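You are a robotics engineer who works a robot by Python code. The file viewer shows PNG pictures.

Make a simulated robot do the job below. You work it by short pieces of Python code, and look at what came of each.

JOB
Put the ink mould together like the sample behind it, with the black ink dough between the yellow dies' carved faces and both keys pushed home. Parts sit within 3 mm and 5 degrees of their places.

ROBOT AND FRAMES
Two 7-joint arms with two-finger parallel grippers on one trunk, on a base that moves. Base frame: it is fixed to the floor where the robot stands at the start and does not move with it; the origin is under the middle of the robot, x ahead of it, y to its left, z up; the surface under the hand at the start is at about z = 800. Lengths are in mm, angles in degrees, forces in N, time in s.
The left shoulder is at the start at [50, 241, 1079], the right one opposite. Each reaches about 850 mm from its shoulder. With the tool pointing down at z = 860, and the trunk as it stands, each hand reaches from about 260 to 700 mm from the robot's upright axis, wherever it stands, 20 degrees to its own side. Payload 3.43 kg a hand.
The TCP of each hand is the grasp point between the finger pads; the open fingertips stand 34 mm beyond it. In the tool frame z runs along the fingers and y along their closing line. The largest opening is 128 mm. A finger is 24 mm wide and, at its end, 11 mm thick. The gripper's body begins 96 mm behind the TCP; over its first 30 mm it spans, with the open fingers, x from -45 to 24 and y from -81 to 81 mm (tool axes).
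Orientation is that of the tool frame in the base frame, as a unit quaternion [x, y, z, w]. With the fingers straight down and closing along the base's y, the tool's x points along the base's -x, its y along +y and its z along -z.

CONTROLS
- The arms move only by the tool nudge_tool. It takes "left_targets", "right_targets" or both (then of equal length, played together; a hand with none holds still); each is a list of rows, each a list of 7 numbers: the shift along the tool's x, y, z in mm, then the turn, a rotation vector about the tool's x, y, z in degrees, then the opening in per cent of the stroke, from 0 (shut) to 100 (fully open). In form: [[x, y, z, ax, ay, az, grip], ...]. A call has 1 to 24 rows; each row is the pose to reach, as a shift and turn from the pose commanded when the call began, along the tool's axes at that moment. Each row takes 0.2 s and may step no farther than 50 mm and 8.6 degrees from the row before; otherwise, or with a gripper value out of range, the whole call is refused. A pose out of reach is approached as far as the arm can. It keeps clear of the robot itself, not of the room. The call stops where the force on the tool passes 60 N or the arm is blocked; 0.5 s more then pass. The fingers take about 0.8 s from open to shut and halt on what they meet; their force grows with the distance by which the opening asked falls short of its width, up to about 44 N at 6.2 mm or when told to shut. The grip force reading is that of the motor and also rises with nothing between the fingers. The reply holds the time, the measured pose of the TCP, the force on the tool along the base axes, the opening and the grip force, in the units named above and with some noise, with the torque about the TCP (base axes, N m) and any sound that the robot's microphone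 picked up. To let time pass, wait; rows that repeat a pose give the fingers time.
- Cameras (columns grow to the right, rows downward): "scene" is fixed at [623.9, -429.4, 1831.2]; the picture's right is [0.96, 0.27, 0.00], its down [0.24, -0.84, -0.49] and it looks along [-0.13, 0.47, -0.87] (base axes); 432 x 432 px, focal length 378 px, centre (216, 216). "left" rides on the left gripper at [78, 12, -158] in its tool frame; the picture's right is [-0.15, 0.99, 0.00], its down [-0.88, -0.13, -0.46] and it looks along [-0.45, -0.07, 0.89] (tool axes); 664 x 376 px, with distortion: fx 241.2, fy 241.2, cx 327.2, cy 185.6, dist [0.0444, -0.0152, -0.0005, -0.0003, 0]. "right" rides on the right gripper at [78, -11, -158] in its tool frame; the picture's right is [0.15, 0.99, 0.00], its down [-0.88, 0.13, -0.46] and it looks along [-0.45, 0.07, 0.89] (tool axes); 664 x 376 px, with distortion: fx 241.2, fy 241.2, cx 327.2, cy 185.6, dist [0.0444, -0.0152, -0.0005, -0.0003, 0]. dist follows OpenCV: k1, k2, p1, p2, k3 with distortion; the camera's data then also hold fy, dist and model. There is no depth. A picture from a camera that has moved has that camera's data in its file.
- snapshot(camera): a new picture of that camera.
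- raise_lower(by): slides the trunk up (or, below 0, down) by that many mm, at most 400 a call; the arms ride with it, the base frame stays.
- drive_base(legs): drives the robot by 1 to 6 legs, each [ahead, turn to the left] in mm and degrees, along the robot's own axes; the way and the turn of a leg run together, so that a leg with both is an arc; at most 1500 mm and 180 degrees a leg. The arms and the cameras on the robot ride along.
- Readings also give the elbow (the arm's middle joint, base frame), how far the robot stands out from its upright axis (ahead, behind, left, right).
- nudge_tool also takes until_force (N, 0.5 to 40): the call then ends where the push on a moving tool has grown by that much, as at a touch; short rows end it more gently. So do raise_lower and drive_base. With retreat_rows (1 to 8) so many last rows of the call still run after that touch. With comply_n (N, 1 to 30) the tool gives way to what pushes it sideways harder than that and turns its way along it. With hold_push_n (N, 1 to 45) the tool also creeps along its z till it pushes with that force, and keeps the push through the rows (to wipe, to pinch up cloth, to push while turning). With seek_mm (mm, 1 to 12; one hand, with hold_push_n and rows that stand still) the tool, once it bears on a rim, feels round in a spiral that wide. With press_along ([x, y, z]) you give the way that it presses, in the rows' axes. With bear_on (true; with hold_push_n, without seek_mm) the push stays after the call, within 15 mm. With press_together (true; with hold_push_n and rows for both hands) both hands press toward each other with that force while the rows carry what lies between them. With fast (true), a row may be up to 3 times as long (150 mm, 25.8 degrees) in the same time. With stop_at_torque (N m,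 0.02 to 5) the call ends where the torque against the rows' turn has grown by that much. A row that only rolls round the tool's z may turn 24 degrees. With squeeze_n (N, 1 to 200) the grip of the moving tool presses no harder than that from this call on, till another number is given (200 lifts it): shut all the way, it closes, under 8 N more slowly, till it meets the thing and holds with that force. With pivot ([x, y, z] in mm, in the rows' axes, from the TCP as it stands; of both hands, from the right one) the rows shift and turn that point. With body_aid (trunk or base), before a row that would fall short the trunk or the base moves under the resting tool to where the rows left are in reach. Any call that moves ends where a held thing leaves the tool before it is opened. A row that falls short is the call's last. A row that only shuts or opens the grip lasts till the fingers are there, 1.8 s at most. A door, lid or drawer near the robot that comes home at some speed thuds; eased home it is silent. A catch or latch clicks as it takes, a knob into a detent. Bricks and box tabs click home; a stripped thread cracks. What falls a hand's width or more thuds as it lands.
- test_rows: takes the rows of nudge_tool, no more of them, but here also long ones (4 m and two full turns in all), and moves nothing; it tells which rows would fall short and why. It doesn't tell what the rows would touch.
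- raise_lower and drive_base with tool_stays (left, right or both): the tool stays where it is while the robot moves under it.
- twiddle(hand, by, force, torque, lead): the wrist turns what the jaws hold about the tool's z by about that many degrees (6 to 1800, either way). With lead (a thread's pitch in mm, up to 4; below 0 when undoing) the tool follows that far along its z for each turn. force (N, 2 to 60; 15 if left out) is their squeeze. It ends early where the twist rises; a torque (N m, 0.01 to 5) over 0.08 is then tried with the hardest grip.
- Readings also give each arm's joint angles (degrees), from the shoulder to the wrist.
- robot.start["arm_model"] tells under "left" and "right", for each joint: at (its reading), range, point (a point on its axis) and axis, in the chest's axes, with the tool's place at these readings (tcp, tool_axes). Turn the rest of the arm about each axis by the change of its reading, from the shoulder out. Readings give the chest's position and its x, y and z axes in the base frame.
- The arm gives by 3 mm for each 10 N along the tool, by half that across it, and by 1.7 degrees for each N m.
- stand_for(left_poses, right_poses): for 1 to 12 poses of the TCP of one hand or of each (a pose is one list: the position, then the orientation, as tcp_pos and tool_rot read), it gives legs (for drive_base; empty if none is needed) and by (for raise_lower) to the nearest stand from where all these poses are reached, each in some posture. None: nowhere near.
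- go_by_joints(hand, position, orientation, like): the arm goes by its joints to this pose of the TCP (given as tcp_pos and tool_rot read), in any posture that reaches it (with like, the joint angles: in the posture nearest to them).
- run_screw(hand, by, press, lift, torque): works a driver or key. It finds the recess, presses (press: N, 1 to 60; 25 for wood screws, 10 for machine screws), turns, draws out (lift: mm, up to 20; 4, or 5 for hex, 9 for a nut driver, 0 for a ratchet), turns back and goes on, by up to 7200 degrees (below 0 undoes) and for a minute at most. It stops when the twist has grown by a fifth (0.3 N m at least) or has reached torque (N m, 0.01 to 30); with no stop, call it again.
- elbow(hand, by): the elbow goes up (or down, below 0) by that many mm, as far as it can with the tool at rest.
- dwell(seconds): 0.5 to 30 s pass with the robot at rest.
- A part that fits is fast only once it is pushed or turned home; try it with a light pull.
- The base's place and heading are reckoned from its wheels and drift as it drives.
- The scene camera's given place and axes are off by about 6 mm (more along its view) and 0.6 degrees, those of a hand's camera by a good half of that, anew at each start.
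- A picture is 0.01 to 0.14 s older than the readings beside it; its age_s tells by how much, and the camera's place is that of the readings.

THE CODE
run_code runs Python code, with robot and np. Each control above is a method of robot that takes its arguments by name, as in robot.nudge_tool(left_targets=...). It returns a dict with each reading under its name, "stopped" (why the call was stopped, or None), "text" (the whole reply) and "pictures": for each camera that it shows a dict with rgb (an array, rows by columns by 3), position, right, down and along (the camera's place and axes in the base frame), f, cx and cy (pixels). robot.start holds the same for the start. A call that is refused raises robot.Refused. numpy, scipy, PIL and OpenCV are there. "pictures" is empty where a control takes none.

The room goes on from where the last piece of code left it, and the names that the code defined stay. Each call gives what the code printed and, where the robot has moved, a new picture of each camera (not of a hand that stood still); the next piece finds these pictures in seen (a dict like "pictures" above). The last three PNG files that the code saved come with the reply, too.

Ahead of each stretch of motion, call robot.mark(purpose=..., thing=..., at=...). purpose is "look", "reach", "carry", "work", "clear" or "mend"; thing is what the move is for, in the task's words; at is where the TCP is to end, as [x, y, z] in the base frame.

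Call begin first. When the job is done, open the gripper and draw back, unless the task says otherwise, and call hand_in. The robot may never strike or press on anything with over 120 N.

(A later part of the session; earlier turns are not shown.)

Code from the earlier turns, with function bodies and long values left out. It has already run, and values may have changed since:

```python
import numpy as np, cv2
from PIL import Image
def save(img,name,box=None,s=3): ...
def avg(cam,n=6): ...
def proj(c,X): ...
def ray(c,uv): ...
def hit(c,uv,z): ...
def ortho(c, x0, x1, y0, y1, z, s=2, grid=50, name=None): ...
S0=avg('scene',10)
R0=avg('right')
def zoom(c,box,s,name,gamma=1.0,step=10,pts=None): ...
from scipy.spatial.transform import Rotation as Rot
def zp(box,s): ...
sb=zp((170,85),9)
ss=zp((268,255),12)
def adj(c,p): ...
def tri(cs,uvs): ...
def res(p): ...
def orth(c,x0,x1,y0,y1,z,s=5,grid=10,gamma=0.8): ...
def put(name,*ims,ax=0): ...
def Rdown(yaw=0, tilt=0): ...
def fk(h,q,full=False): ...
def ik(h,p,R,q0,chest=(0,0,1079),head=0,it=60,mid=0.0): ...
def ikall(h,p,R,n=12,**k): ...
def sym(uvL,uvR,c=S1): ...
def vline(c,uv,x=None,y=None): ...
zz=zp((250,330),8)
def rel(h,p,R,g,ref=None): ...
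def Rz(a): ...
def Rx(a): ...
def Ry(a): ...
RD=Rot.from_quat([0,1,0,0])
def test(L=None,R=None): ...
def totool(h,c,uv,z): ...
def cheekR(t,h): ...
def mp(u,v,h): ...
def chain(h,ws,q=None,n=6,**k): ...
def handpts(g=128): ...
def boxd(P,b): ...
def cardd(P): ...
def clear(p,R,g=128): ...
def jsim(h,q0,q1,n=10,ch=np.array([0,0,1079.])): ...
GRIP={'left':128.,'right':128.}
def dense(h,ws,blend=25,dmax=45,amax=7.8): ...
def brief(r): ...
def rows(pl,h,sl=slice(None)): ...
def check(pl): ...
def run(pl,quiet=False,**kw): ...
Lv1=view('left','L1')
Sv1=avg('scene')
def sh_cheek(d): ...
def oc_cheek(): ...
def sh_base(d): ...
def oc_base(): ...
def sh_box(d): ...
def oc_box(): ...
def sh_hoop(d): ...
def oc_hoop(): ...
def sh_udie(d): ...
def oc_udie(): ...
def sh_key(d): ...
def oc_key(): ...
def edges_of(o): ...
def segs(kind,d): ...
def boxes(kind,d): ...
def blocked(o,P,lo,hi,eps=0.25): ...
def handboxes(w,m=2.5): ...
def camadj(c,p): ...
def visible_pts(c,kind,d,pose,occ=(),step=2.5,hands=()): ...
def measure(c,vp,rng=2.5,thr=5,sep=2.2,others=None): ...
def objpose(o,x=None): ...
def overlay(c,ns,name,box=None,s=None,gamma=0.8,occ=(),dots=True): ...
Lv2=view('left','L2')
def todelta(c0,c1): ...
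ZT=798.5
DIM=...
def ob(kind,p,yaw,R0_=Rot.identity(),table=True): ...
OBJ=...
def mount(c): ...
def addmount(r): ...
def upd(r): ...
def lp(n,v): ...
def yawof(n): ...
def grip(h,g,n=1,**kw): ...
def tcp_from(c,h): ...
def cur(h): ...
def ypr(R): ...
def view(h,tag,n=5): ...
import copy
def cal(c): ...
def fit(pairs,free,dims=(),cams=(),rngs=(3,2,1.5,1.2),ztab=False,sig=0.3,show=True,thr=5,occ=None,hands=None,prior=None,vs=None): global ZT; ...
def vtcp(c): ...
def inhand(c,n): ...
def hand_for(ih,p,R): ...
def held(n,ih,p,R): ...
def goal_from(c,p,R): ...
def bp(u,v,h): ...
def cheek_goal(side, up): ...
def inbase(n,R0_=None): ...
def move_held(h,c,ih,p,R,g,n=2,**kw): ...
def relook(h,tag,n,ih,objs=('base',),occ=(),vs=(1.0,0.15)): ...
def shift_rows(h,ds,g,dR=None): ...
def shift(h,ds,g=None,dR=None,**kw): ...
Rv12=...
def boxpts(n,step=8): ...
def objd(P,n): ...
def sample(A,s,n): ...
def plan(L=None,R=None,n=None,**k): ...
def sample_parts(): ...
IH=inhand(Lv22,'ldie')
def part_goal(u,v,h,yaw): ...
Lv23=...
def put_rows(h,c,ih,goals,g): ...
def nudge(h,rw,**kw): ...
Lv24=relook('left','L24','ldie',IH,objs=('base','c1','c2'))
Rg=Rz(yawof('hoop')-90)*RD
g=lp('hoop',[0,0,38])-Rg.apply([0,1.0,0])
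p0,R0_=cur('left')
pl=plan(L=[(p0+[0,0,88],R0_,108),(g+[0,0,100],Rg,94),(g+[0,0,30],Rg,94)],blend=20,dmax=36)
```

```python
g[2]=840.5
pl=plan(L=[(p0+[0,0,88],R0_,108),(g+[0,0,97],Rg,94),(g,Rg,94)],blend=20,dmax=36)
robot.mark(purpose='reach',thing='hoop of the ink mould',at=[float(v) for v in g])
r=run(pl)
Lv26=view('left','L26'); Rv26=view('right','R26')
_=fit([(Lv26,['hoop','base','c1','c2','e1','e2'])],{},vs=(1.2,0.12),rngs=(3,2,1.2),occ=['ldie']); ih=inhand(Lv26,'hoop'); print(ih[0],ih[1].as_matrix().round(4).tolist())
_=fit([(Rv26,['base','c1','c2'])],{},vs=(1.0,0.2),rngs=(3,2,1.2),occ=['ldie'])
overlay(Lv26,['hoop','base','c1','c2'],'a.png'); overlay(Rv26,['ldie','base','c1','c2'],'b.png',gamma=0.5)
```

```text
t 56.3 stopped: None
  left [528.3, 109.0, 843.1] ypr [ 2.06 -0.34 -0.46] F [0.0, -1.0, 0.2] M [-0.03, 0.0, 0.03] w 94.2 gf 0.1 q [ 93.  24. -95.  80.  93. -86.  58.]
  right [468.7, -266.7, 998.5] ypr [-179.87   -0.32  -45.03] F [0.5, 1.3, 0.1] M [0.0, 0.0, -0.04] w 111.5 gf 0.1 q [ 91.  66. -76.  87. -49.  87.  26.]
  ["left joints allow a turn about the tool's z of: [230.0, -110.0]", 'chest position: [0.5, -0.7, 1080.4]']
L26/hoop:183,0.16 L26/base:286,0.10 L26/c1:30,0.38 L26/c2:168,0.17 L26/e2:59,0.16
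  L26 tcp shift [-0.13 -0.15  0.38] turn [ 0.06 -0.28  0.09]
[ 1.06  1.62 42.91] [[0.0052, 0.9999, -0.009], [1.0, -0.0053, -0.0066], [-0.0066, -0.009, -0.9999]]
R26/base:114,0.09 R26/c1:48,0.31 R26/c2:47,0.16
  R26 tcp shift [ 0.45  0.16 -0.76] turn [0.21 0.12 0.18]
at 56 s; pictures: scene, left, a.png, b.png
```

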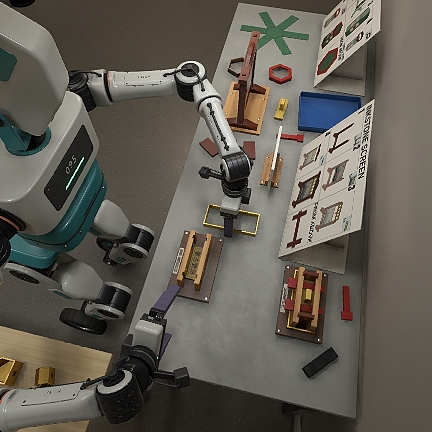

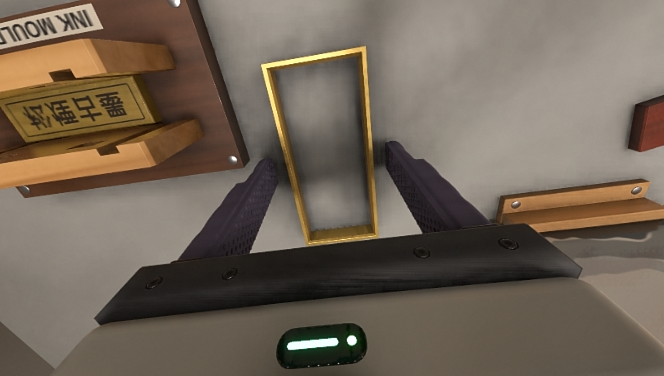

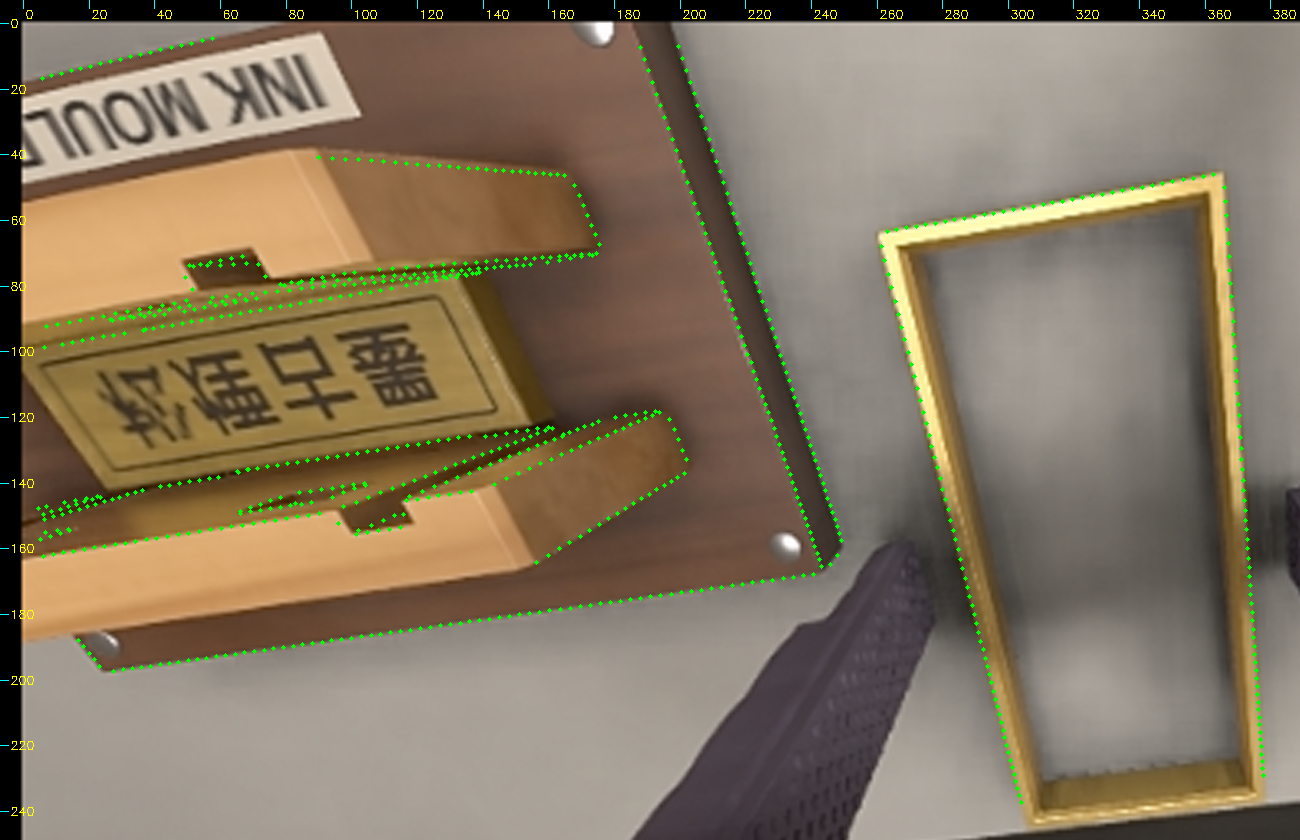

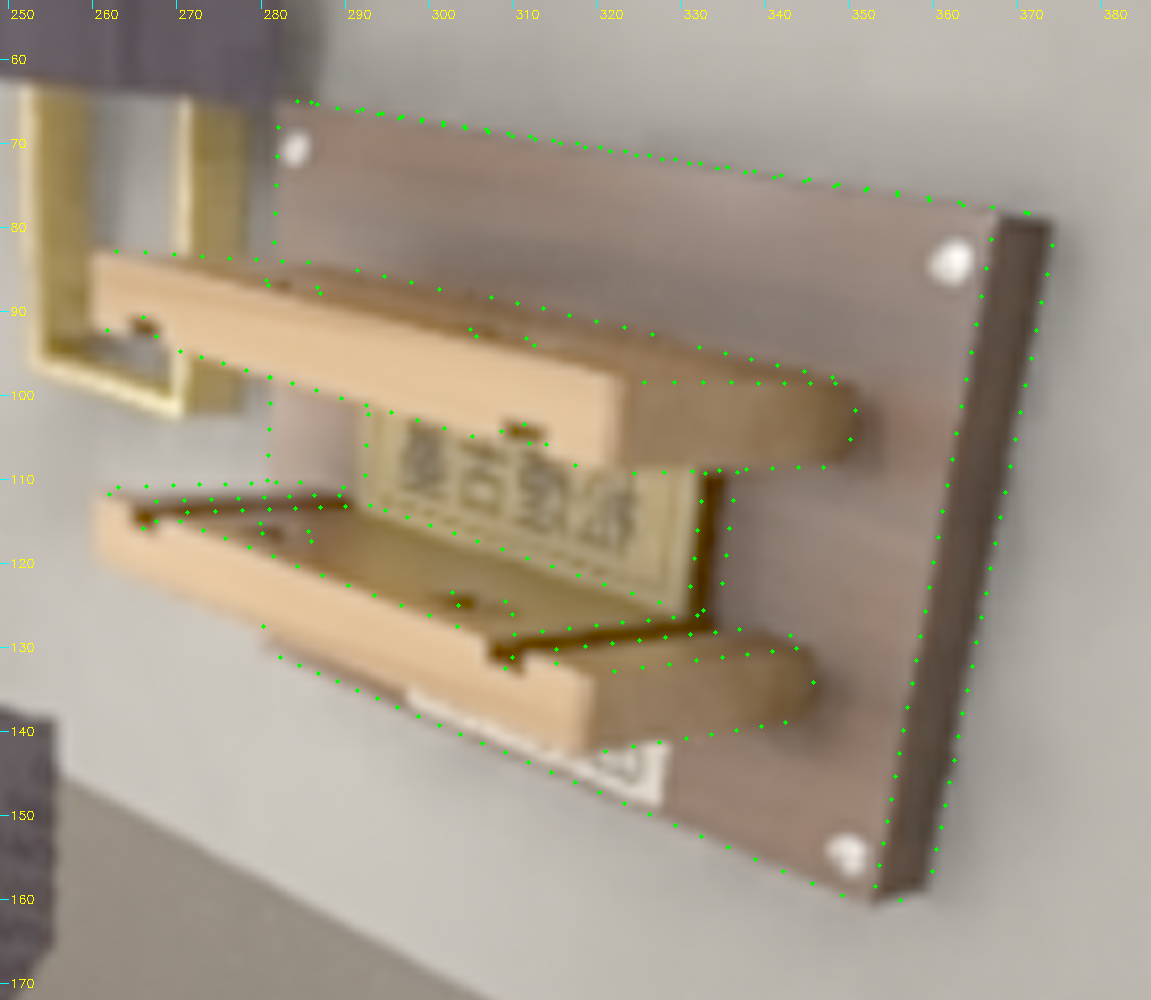

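```python
for views in ([(Lv26,['ldie'])],[(Rv26,['ldie'])],[(Lv26,['ldie']),(Rv26,['ldie'])]):
    OBJ['ldie']['p'],OBJ['ldie']['R']=part_goal(0,1.2,0.3,-90); _=fit(views,{'ldie':'xy'},rngs=(1.5,1.2),occ=['c1','c2']); print(inbase('ldie'))
overlay(Lv26,['ldie','c1','c2'],'b.png',box=(0,50,210,170),gamma=0.6)
r=nudge('left',[[0,0,4,0,0,0,84/1.28],[0,0,4,0,0,0,58/1.28]])
Lv27=view('left','L27'); OBJ['hoop_0']=copy.deepcopy(OBJ['hoop'])
_=fit([(Lv27,['base','c1','c2','e2'])],{},vs=(1.2,0.12),rngs=(3,2,1.2),occ=['ldie'])
_=fit([(Lv27,['hoop'])],{'hoop':'xyzc'},rngs=(2.5,1.5,1.2)); IH=inhand(Lv27,'hoop'); print(IH[0],IH[1].as_matrix().round(4).tolist())
overlay(Lv27,['hoop'],'a.png')
```

```text
L26/ldie:134,0.35
ldie [463.82 -59.78 817.65] ypr [2.37 0.   0.  ] sd [0.03 0.04]
(array([-1.03,  0.5 ,  0.3 ]), array([0., 0., 0.]))
R26/ldie:16,0.19
ldie [463.41 -58.52 817.65] ypr [2.37 0.   0.  ] sd [7.99 0.38]
(array([-1.39,  1.77,  0.3 ]), array([0., 0., 0.]))
L26/ldie:130,0.23 R26/ldie:29,0.36
ldie [463.72 -59.73 817.65] ypr [2.37 0.   0.  ] sd [0.03 0.04]
(array([-1.13,  0.55,  0.3 ]), array([0., 0., 0.]))
t 57.2 stopped: None
  left [528.1, 109.9, 838.0] ypr [ 2.06 -0.22 -0.35] F [0.2, 0.2, 0.2] M [-0.06, 0.06, 0.01] w 70.9 gf 44.0 q [ 93.  24. -95.  80.  93. -86.  58.]
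  right [468.7, -266.7, 998.3] ypr [-179.87   -0.32  -45.03] F [-0.7, -0.9, 0.4] M [0.0, 0.01, 0.01] w 111.5 gf 0.2 q [ 91.  66. -76.  87. -49.  87.  26.]
  ["left joints allow a turn about the tool's z of: [230.0, -110.0]", 'chest position: [0.5, -0.7, 1080.4]']
L27/base:261,0.07 L27/c1:51,0.44 L27/c2:164,0.57 L27/e2:54,0.21
  L27 tcp shift [-0.45 -2.18 -0.89] turn [ 0.52 -0.51  0.14]
L27/hoop:155,0.07
hoop [527.69 108.2  797.7 ] ypr [92.38  0.    0.  ] sd [0.03 0.03 0.12 0.03]
[ 1.06  0.85 39.66] [[0.0044, 0.9999, -0.014], [1.0, -0.0043, 0.0019], [0.0019, -0.014, -0.9999]]
at 57 s; pictures: scene, left, b.png, a.png
```

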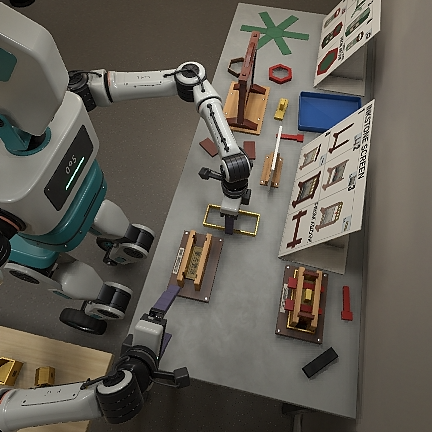

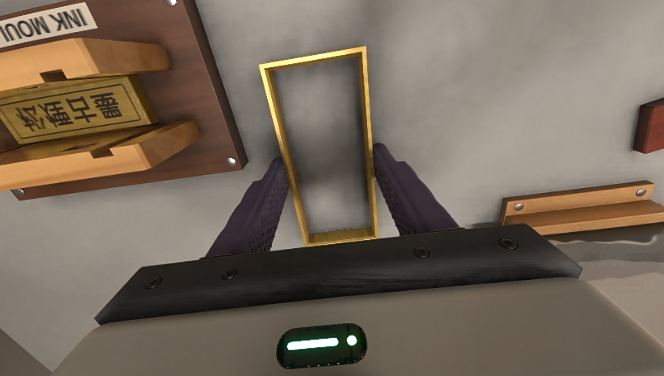

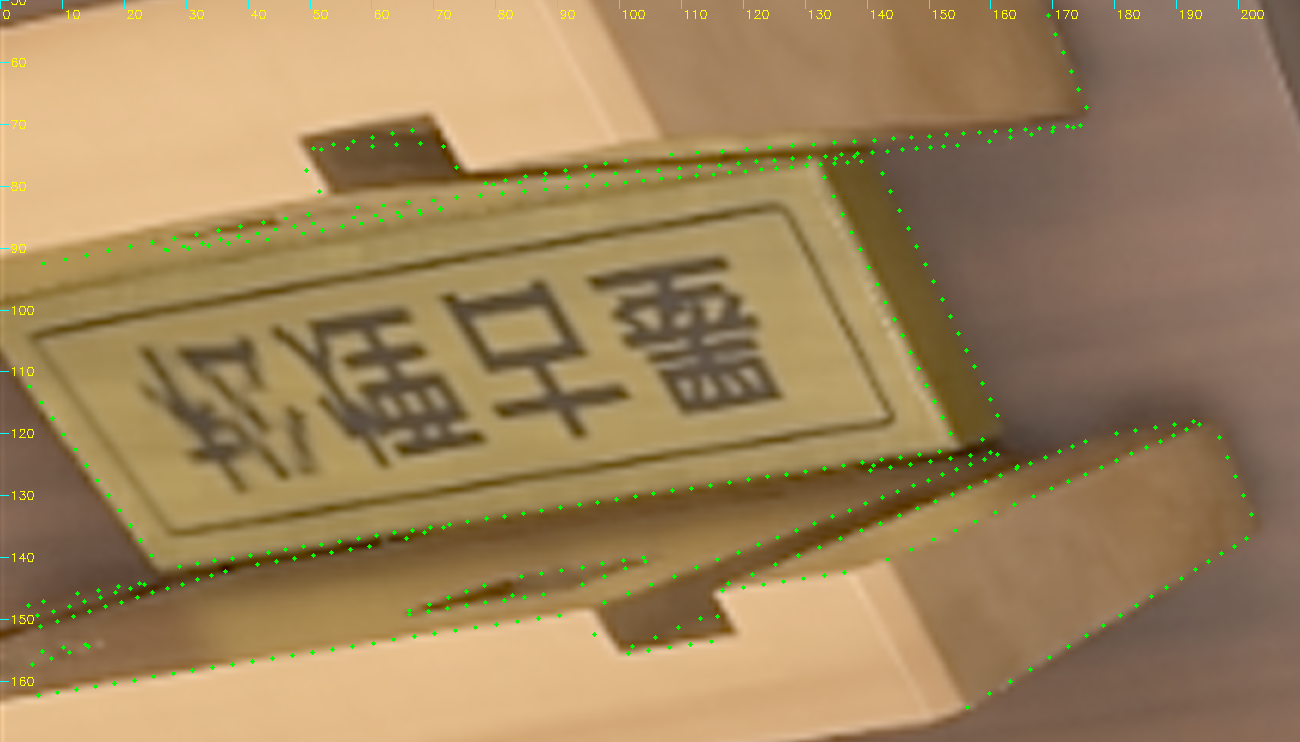

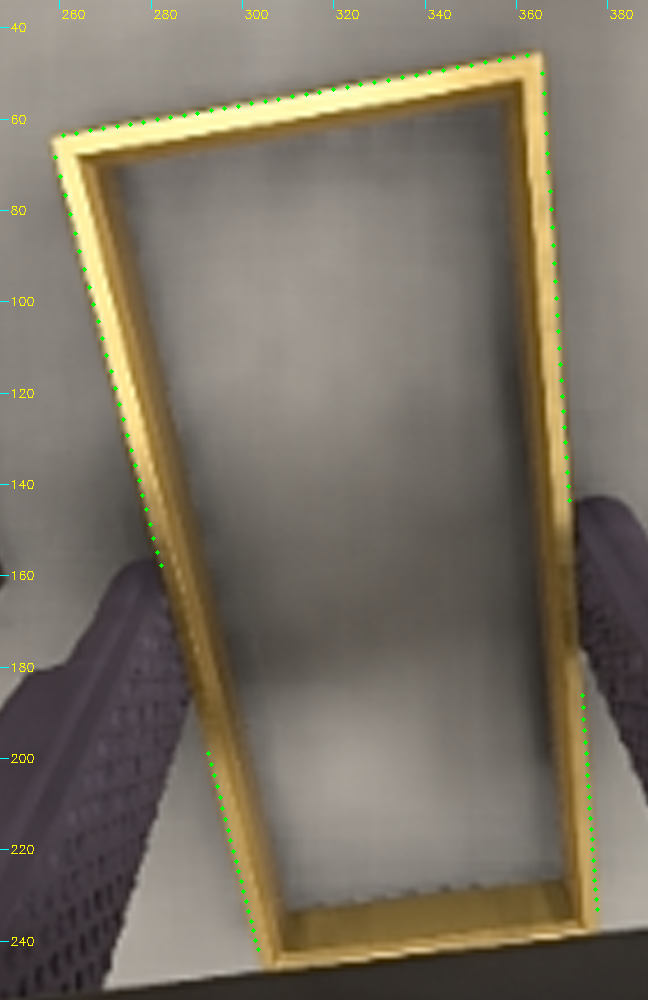

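```python
Lv27['dv']=np.zeros(6); OBJ['hoop']=copy.deepcopy(OBJ['hoop_0']); OBJ['hoop']['p']+=[0.5,0.5,0]
_=fit([(Lv27,['hoop'])],{'hoop':'xyzc'},rngs=(2.5,1.5,1.2)); IH=inhand(Lv27,'hoop'); print(IH[0],IH[1].as_matrix().round(4).tolist())
_=fit([(Lv27,['hoop'])],{'hoop':'xyzbc'},rngs=(1.5,1.2)); ih=inhand(Lv27,'hoop'); print(ih[0],ih[1].as_matrix().round(4).tolist())
pg,Rg=hand_for(IH,*part_goal(0,0,70,0)); print(pg,ypr(Rg))
p0,R0_=cur('left')
pl=plan(L=[(p0+[0,0,85],R0_,58),(pg+[0,10,22],Rz(6)*Rg,58),(pg,Rg,58)])
for w in pl['left']:
    P=(w[1]*IH[1]).apply(boxpts('hoop'))+w[0]+w[1].apply(IH[0]); B=np.r_[P,w[1].apply(handpts(71))+w[0]]; A=cur('right')[1].apply(handpts(112))+cur('right')[0]
    print(np.round(w[0]),round(objd(B,'c1')),round(objd(B,'c2')),np.linalg.norm(A[:,None]-B[None],axis=2).min().round())
if check(pl):
    robot.mark(purpose='carry',thing='hoop, round the side boards',at=[float(v) for v in pg-[0,0,70]])
    r=run(pl)
    OBJ['hoop']['R0']=Rot.identity()
    Lv28=view('left','L28'); Rv28=view('right','R28'); held('hoop',IH,Lv28['tcp'],Lv28['R'])
    _=fit([(Lv28,['base','c1','c2']),(Rv28,['base','c1','c2'])],{'c1':'xy','c2':'xy'},vs=(1.2,0.1),rngs=(2.5,1.5,1.2),occ=['hoop','ldie']); print(inbase('c1'),inbase('c2'))
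    held('hoop',IH,*vtcp(Lv28)); print('by hand',inbase('hoop'))
    _=fit([(Lv28,['hoop']),(Rv28,['hoop'])],{'hoop':'xyzbc'},rngs=(1.5,1.2)); print('by pictures',inbase('hoop'))
    overlay(Lv28,['hoop','base','c1','c2'],'a.png'); overlay(Rv28,['hoop','base','c1','c2'],'b.png')
```

```text
L27/hoop:146,0.07
hoop [527.94 110.13 798.86] ypr [92.27  0.    0.  ] sd [0.03 0.03 0.12 0.03]
[ 0.91  0.95 39.4 ] [[0.0048, 1.0, -0.0049], [1.0, -0.0048, -0.0068], [-0.0069, -0.0048, -1.0]]
L27/hoop:147,0.07
hoop [527.91 110.13 798.83] ypr [92.26 -0.    0.08] sd [0.05 0.03 0.13 0.15 0.03]
[ 0.94  0.95 39.43] [[0.0046, 1.0, -0.0063], [1.0, -0.0047, -0.0069], [-0.0069, -0.0063, -1.0]]
[464.21 -60.97 926.75] [-87.91  -0.28  -0.39]
[529. 109. 864.] 58 51 225.0
[529. 109. 906.] 57 54 225.0
[524.  98. 925.] 55 43 215.0
[518.  84. 927.] 49 30 202.0
[513.  70. 930.] 41 23 181.0
[507.  56. 932.] 33 17 162.0
[501.  42. 934.] 25 17 146.0
[496.  28. 936.] 21 19 133.0
[490.  14. 939.] 22 21 122.0
[484.  -1. 941.] 24 24 114.0
[479. -15. 943.] 26 26 109.0
[473. -29. 945.] 28 28 108.0
[468. -43. 947.] 30 30 104.0
[464. -54. 942.] 25 25 98.0
[464. -59. 931.] 15 14 92.0
[464. -61. 927.] 11 11 90.0
left 16 rows; nearest ('panel', 62) lowest 829
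every row is in reach
t 60.8 stopped: None
  left [464.7, -62.6, 924.0] ypr [-87.73  -0.15  -0.49] F [0.1, 0.4, -2.4] M [-0.01, -0.04, 0.02] w 70.9 gf 43.6 q [ 98.  -1. -86.  70.  97. -96. -15.]
  right [468.9, -266.7, 998.3] ypr [-179.87   -0.32  -45.03] F [-0.8, 0.3, -0.3] M [0.0, 0.03, -0.04] w 111.5 gf 0.1 q [ 91.  66. -76.  87. -49.  87.  25.]
  ["left joints allow a turn about the tool's z of: [150.0, -190.0]", 'chest position: [0.6, 0.5, 1082.3]']
L28/base:147,0.19 L28/c1:65,0.17 L28/c2:13,0.22 R28/base:92,0.18 R28/c1:36,0.16 R28/c2:33,0.18
c1 [440.86 -61.46 817.8 ] ypr [2.45 0.   0.  ] sd [0.09 0.13]
c2 [487.44 -59.73 818.08] ypr [2.5 0.  0. ] sd [0.11 0.18]
  L28 tcp shift [-1.81 -0.81  0.73] turn [ 0.15  0.2  -0.14]
  R28 tcp shift [-0.95 -0.44  1.02] turn [ 0.07 -0.1   0.04]
(array([-24.04,  -0.23,   0.45]), array([0.08, 0.  , 0.  ])) (array([22.58, -0.43,  0.74]), array([0.13, 0.  , 0.  ]))
by hand (array([-0.83, -2.16, 70.25]), array([0.2 , 0.28, 0.39]))
L28/hoop:144,0.10 R28/hoop:79,0.17
hoop [464.25 -62.36 888.02] ypr [2.56 0.   0.38] sd [0.05 0.03 0.07 0.22 0.03]
by pictures (array([-0.71, -2.1 , 70.67]), array([0.2 , 0.  , 0.38]))
at 61 s; pictures: scene, left, a.png, b.png
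```

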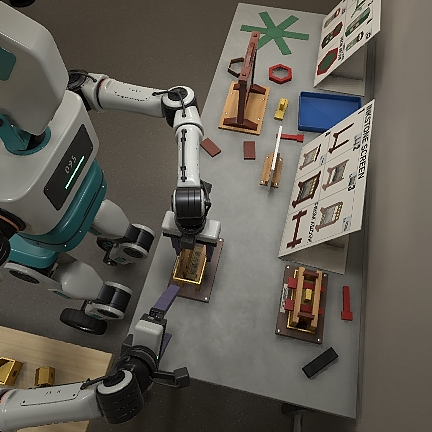

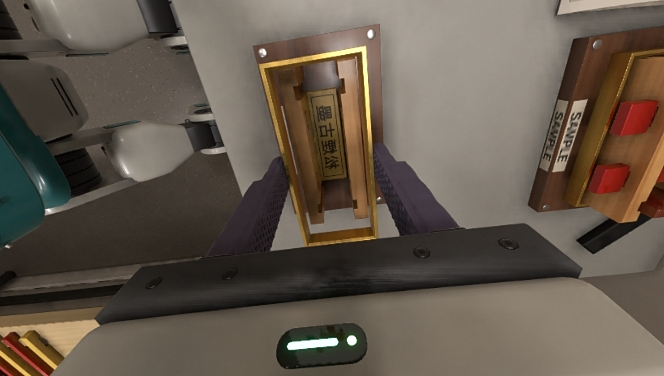

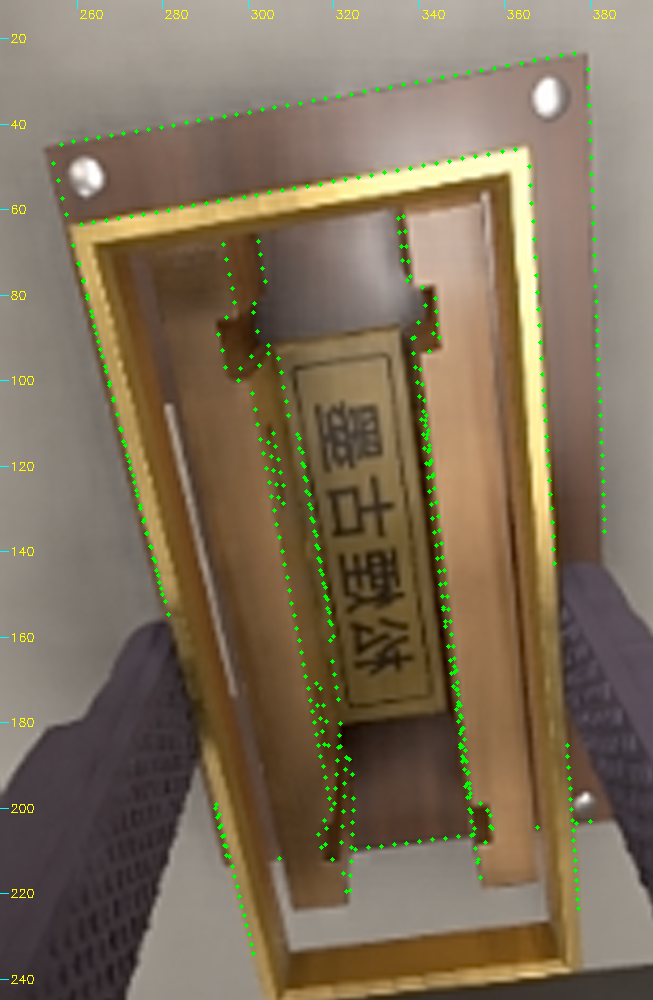

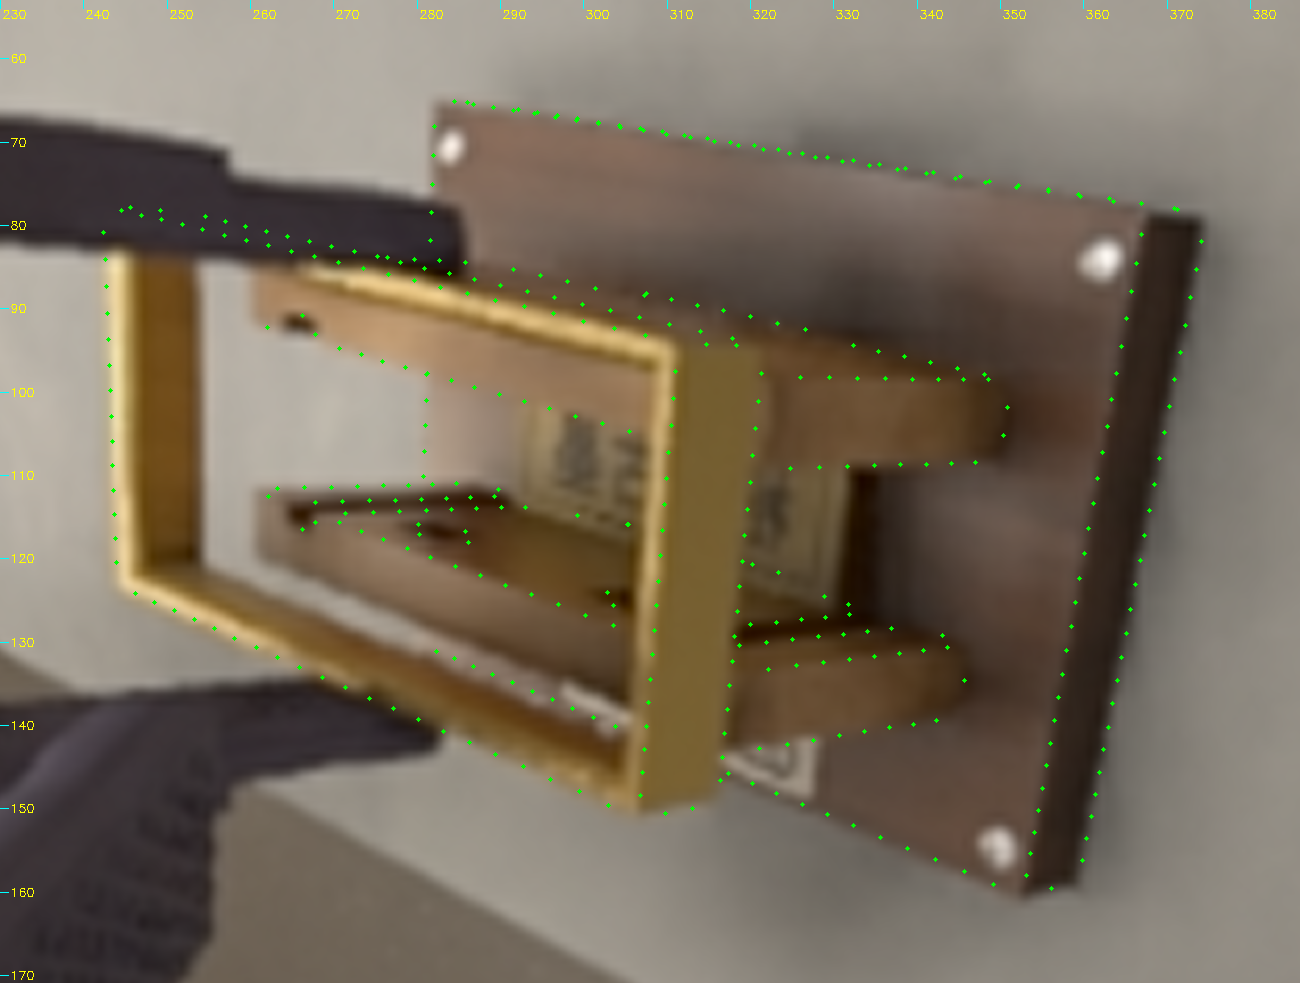

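```python
IH=inhand(Lv28,'hoop')
r=nudge('left',put_rows('left',Lv28,IH,[part_goal(-0.5,-0.3,z,0.05) for z in (68,64,60,56,51,46,40,34,28,22,16,10,5,1,-2)],58),until_force=10)
Lv29=relook('left','L29','hoop',IH,objs=('base','c1','c2'),vs=(1.5,0.08),occ=['ldie'])
overlay(Lv29,['hoop','base','c1','c2'],'a.png')
```

```text
t 64.9 stopped: stopped in row 15 (left hand): the force on the tool changed by as much as was asked; the commanded pose now lies on the row's line, as far along as the tool got
  left [465.0, -60.8, 855.6] ypr [-87.89  -0.4   -0.41] F [-0.3, 0.0, -3.1] M [-0.01, 0.0, 0.0] w 70.9 gf 43.5 q [ 92.   0. -90.  73.  92. -90. -15.]
  right [468.8, -266.8, 998.2] ypr [-179.82   -0.42  -45.03] F [0.0, -0.5, 0.7] M [0.02, 0.0, -0.02] w 111.5 gf 0.1 q [ 91.  66. -76.  87. -49.  87.  25.]
  ["left joints allow a turn about the tool's z of: [150.0, -190.0]", 'chest position: [0.6, 0.6, 1082.8]', "stopped in row 15 (left hand): the force on the tool changed by as much as was asked; the commanded pose now lies on the row's line, as far along as the tool got"]
L29/base:163,0.23 L29/c1:130,0.14 L29/c2:70,0.29
  L29 tcp shift [-0.72 -0.35  1.  ] turn [ 0.09 -0.19  0.1 ]
-> hoop in base [-0.58  0.32  1.42] [ 0.07 -0.51  0.08]
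at 65 s; pictures: scene, left, a.png
```

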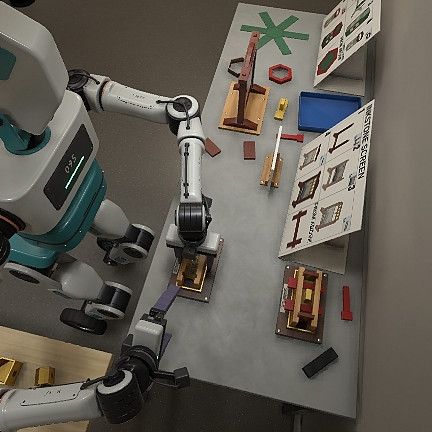

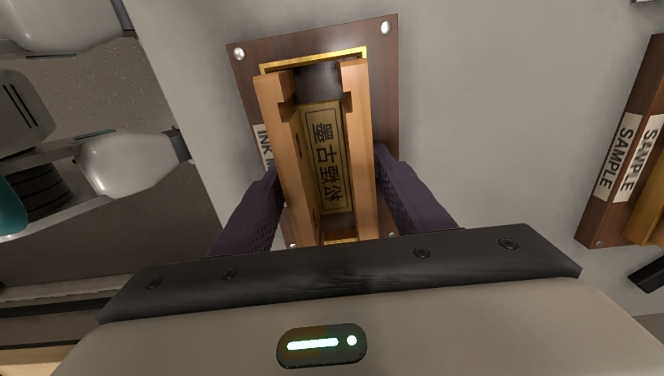

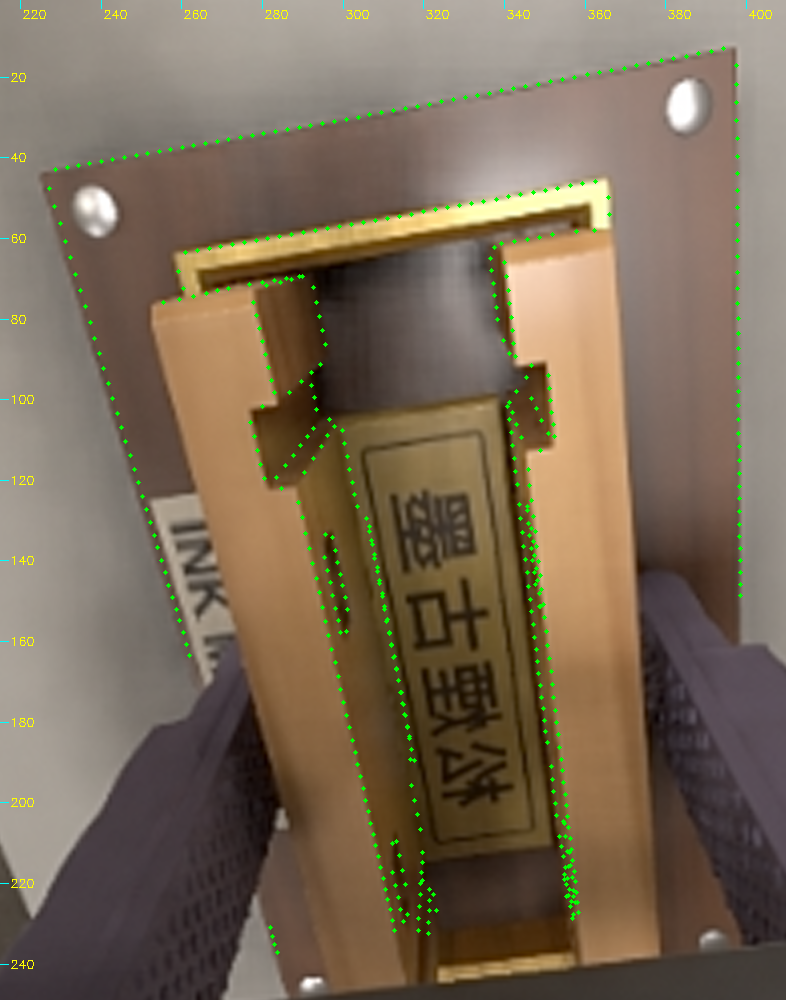

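```python
robot.mark(purpose='clear',thing='hoop',at=[float(v) for v in cur('left')[0]])
r=nudge('left',[[0,0,1.3,0,0,0,58/1.28],[0,0,1.3,0,0,0,88/1.28]])
OBJ['hoop']['p'],OBJ['hoop']['R']=part_goal(-.5,0.2,0,0)
def draw(c,lines,name,box,s,gamma=0.6):
    im=zoom(c,box,s,name,gamma,step=0)
    for P,col in lines:
        U=(proj(cal(c) if 'hand' in c else c,np.array(P,float))-box[:2])*s
        cv2.polylines(im,[np.round(U).astype(np.int32)],False,col,1)
    Image.fromarray(im).save(name); return im
Sv1['hand']='scene'
ln=[([[x,y,z] for y in np.arange(-150,151,10)],col) for x,z,col in [(100,800,(255,0,0)),(130,800,(255,255,0)),(160,800,(0,255,0))]]
a=draw(Lv2,ln,'a.png',(0,60,300,376),3); b=draw(Lv28,ln,'b.png',(0,0,250,300),3); c_=draw(Sv1,ln,'c.png',(0,110,170,340),4.5)
```

```text
t 65.9 stopped: None
  left [465.3, -59.8, 853.1] ypr [-87.89  -0.4   -0.41] F [0.5, -0.2, 0.8] M [-0.04, 0.02, 0.04] w 87.6 gf 0.0 q [ 91.   0. -91.  73.  92. -90. -15.]
  right [468.7, -266.7, 998.3] ypr [-179.97   -0.36  -44.92] F [0.1, 0.4, -1.6] M [0.01, -0.03, 0.02] w 111.5 gf 0.1 q [ 91.  66. -76.  87. -49.  87.  25.]
  ["left joints allow a turn about the tool's z of: [150.0, -190.0]", 'chest position: [0.4, 0.6, 1082.8]']
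at 66 s; pictures: scene, left, a.png, b.png, c.png
```

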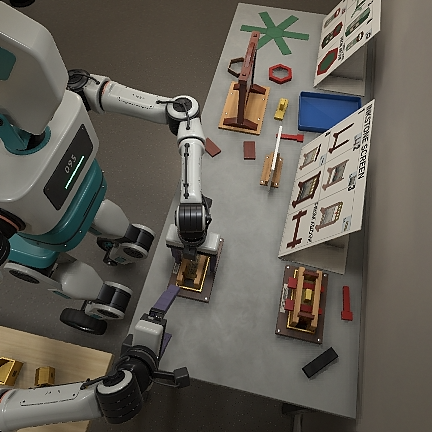

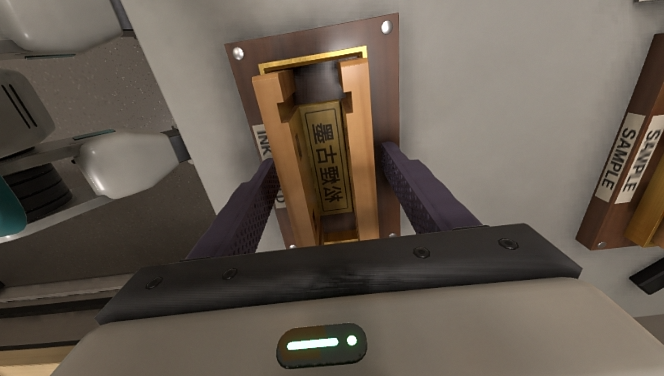

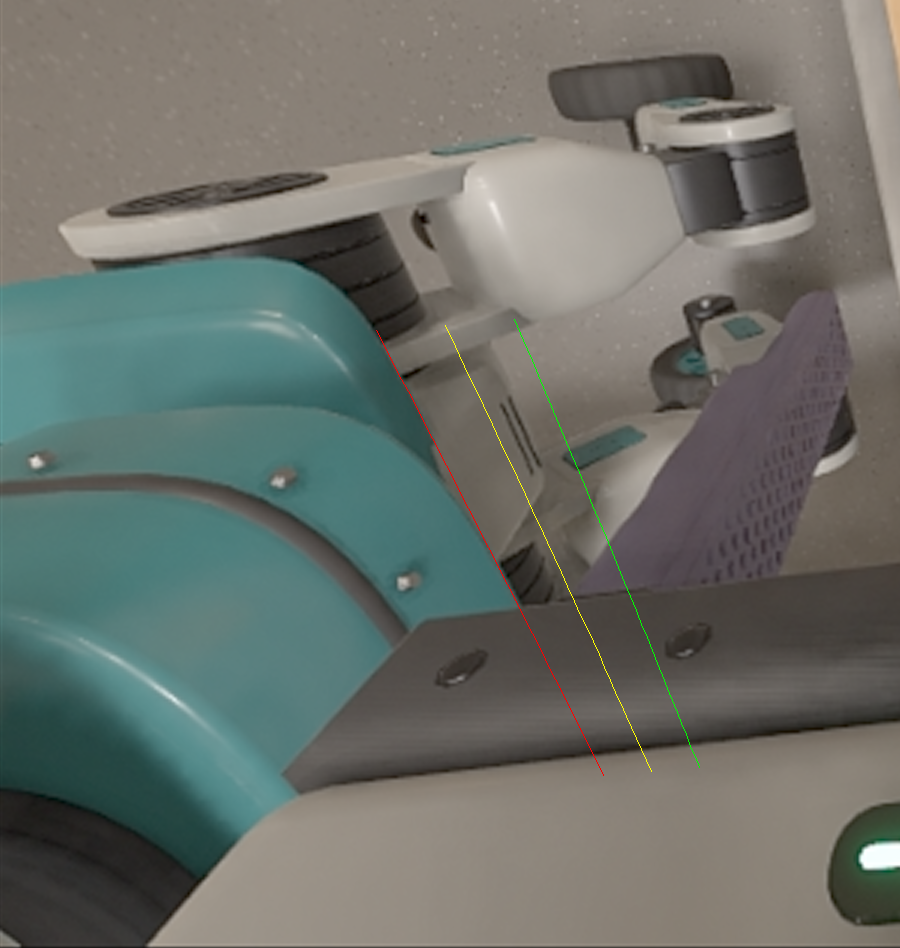

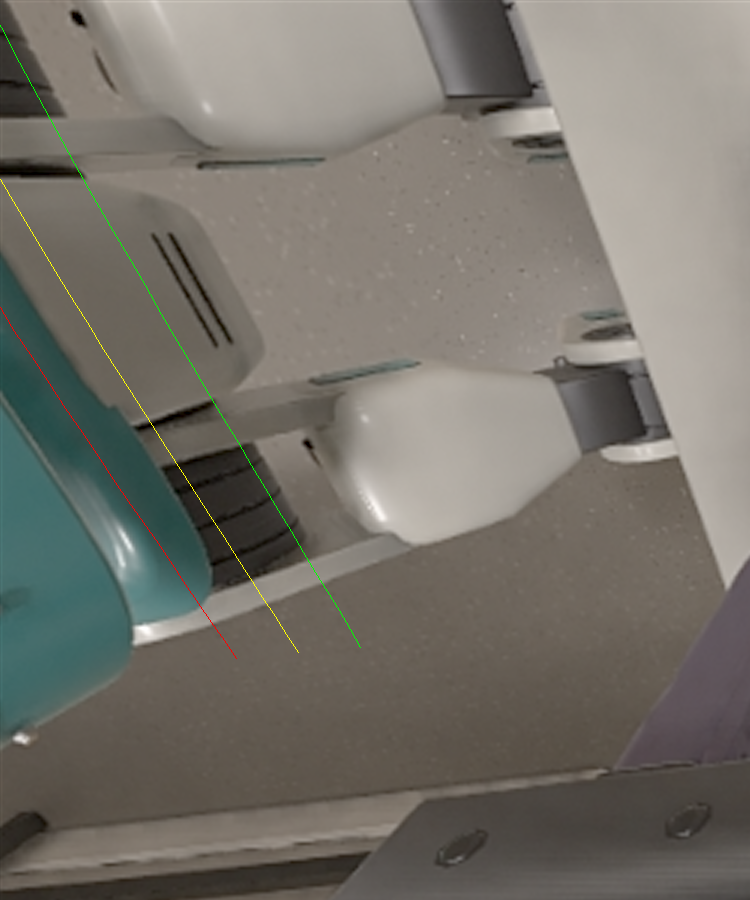

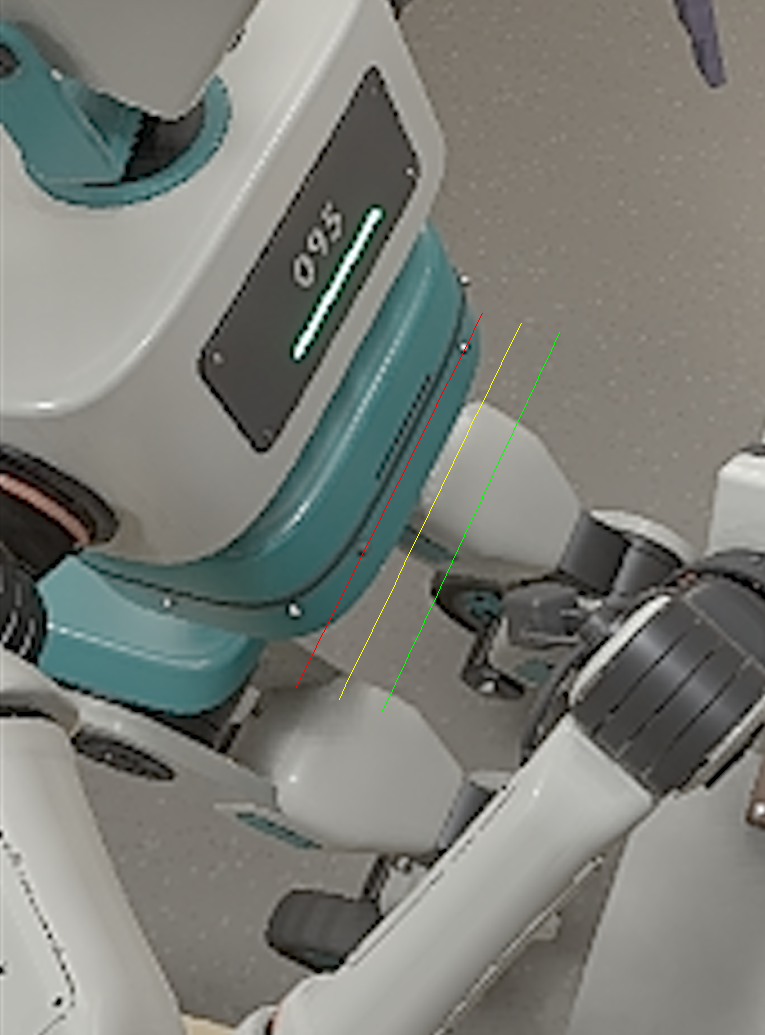

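```python
DIM['dough']=dict(a=48.5,b=13.5,H=12); DIM['key']=dict(hl=21,L=70,hw=15,w=7.8,H=9,HH=12); DIM['udie']=dict(a=15,ha=7,b=49.2,hb=14,H=11,HH=47)
Sc=cal(S0)
D=np.array([hit(Sc,zz(*p),812) for p in [(413,305),(648,130),(705,207),(468,383)]]); print(D,D.mean(0))
OBJ['dough']=ob('dough',[*D.mean(0)[:2],ZT],48)
_=fit([(S0,['dough']),(Rv12,['dough'])],{'dough':'xyc'},dims=[('dough',a) for a in 'abH'],rngs=(4,2,1.2))
K=np.array([hit(Sc,ss(*p),812) for p in [(872,678),(1008,678),(1014,772),(874,762),(893,370),(965,370)]]); print(K)
OBJ['k1']=ob('key',[*K[:2].mean(0)[:2],ZT],97.8)
K2=np.array([hit(Sc,sb(*p),812) for p in [(1140,440),(1200,444),(1194,503),(1138,495),(950,437),(950,462)]]); print(K2)
OBJ['k2']=ob('key',[*K2[[0,3]].mean(0)[:2],ZT],188)
OBJ['udie']=ob('udie',[588,603,ZT],-2)
overlay(Rv12,['dough'],'a.png',gamma=0.4); overlay(Lv1,['k2','udie'],'b.png'); overlay(R0,['udie','k2'],'c.png')
```

```text
[[ 801.25 -253.4   812.  ]
 [ 865.92 -180.97  812.  ]
 [ 886.36 -199.73  812.  ]
 [ 821.32 -271.31  812.  ]] [ 843.72 -226.35  812.  ]
S0/dough:16,0.56 R12/dough:176,0.07
dough [ 846.14 -226.95  799.77] ypr [47.76  0.    0.  ] sd [0.08 0.05 0.06]
dough {'a': 48.44, 'b': 14.23, 'H': 10.0}
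[[ 879.96  -84.04  812.  ]
 [ 909.44  -75.9   812.  ]
 [ 912.77  -96.67  812.  ]
 [ 882.48 -102.75  812.  ]
 [ 876.67  -10.74  812.  ]
 [ 892.8    -6.27  812.  ]]
[[663.14 497.46 812.  ]
 [685.81 501.75 812.  ]
 [688.19 472.17 812.  ]
 [666.92 470.26 812.  ]
 [592.12 479.08 812.  ]
 [594.5  466.82 812.  ]]
at 66 s; pictures: a.png, b.png, c.png
```

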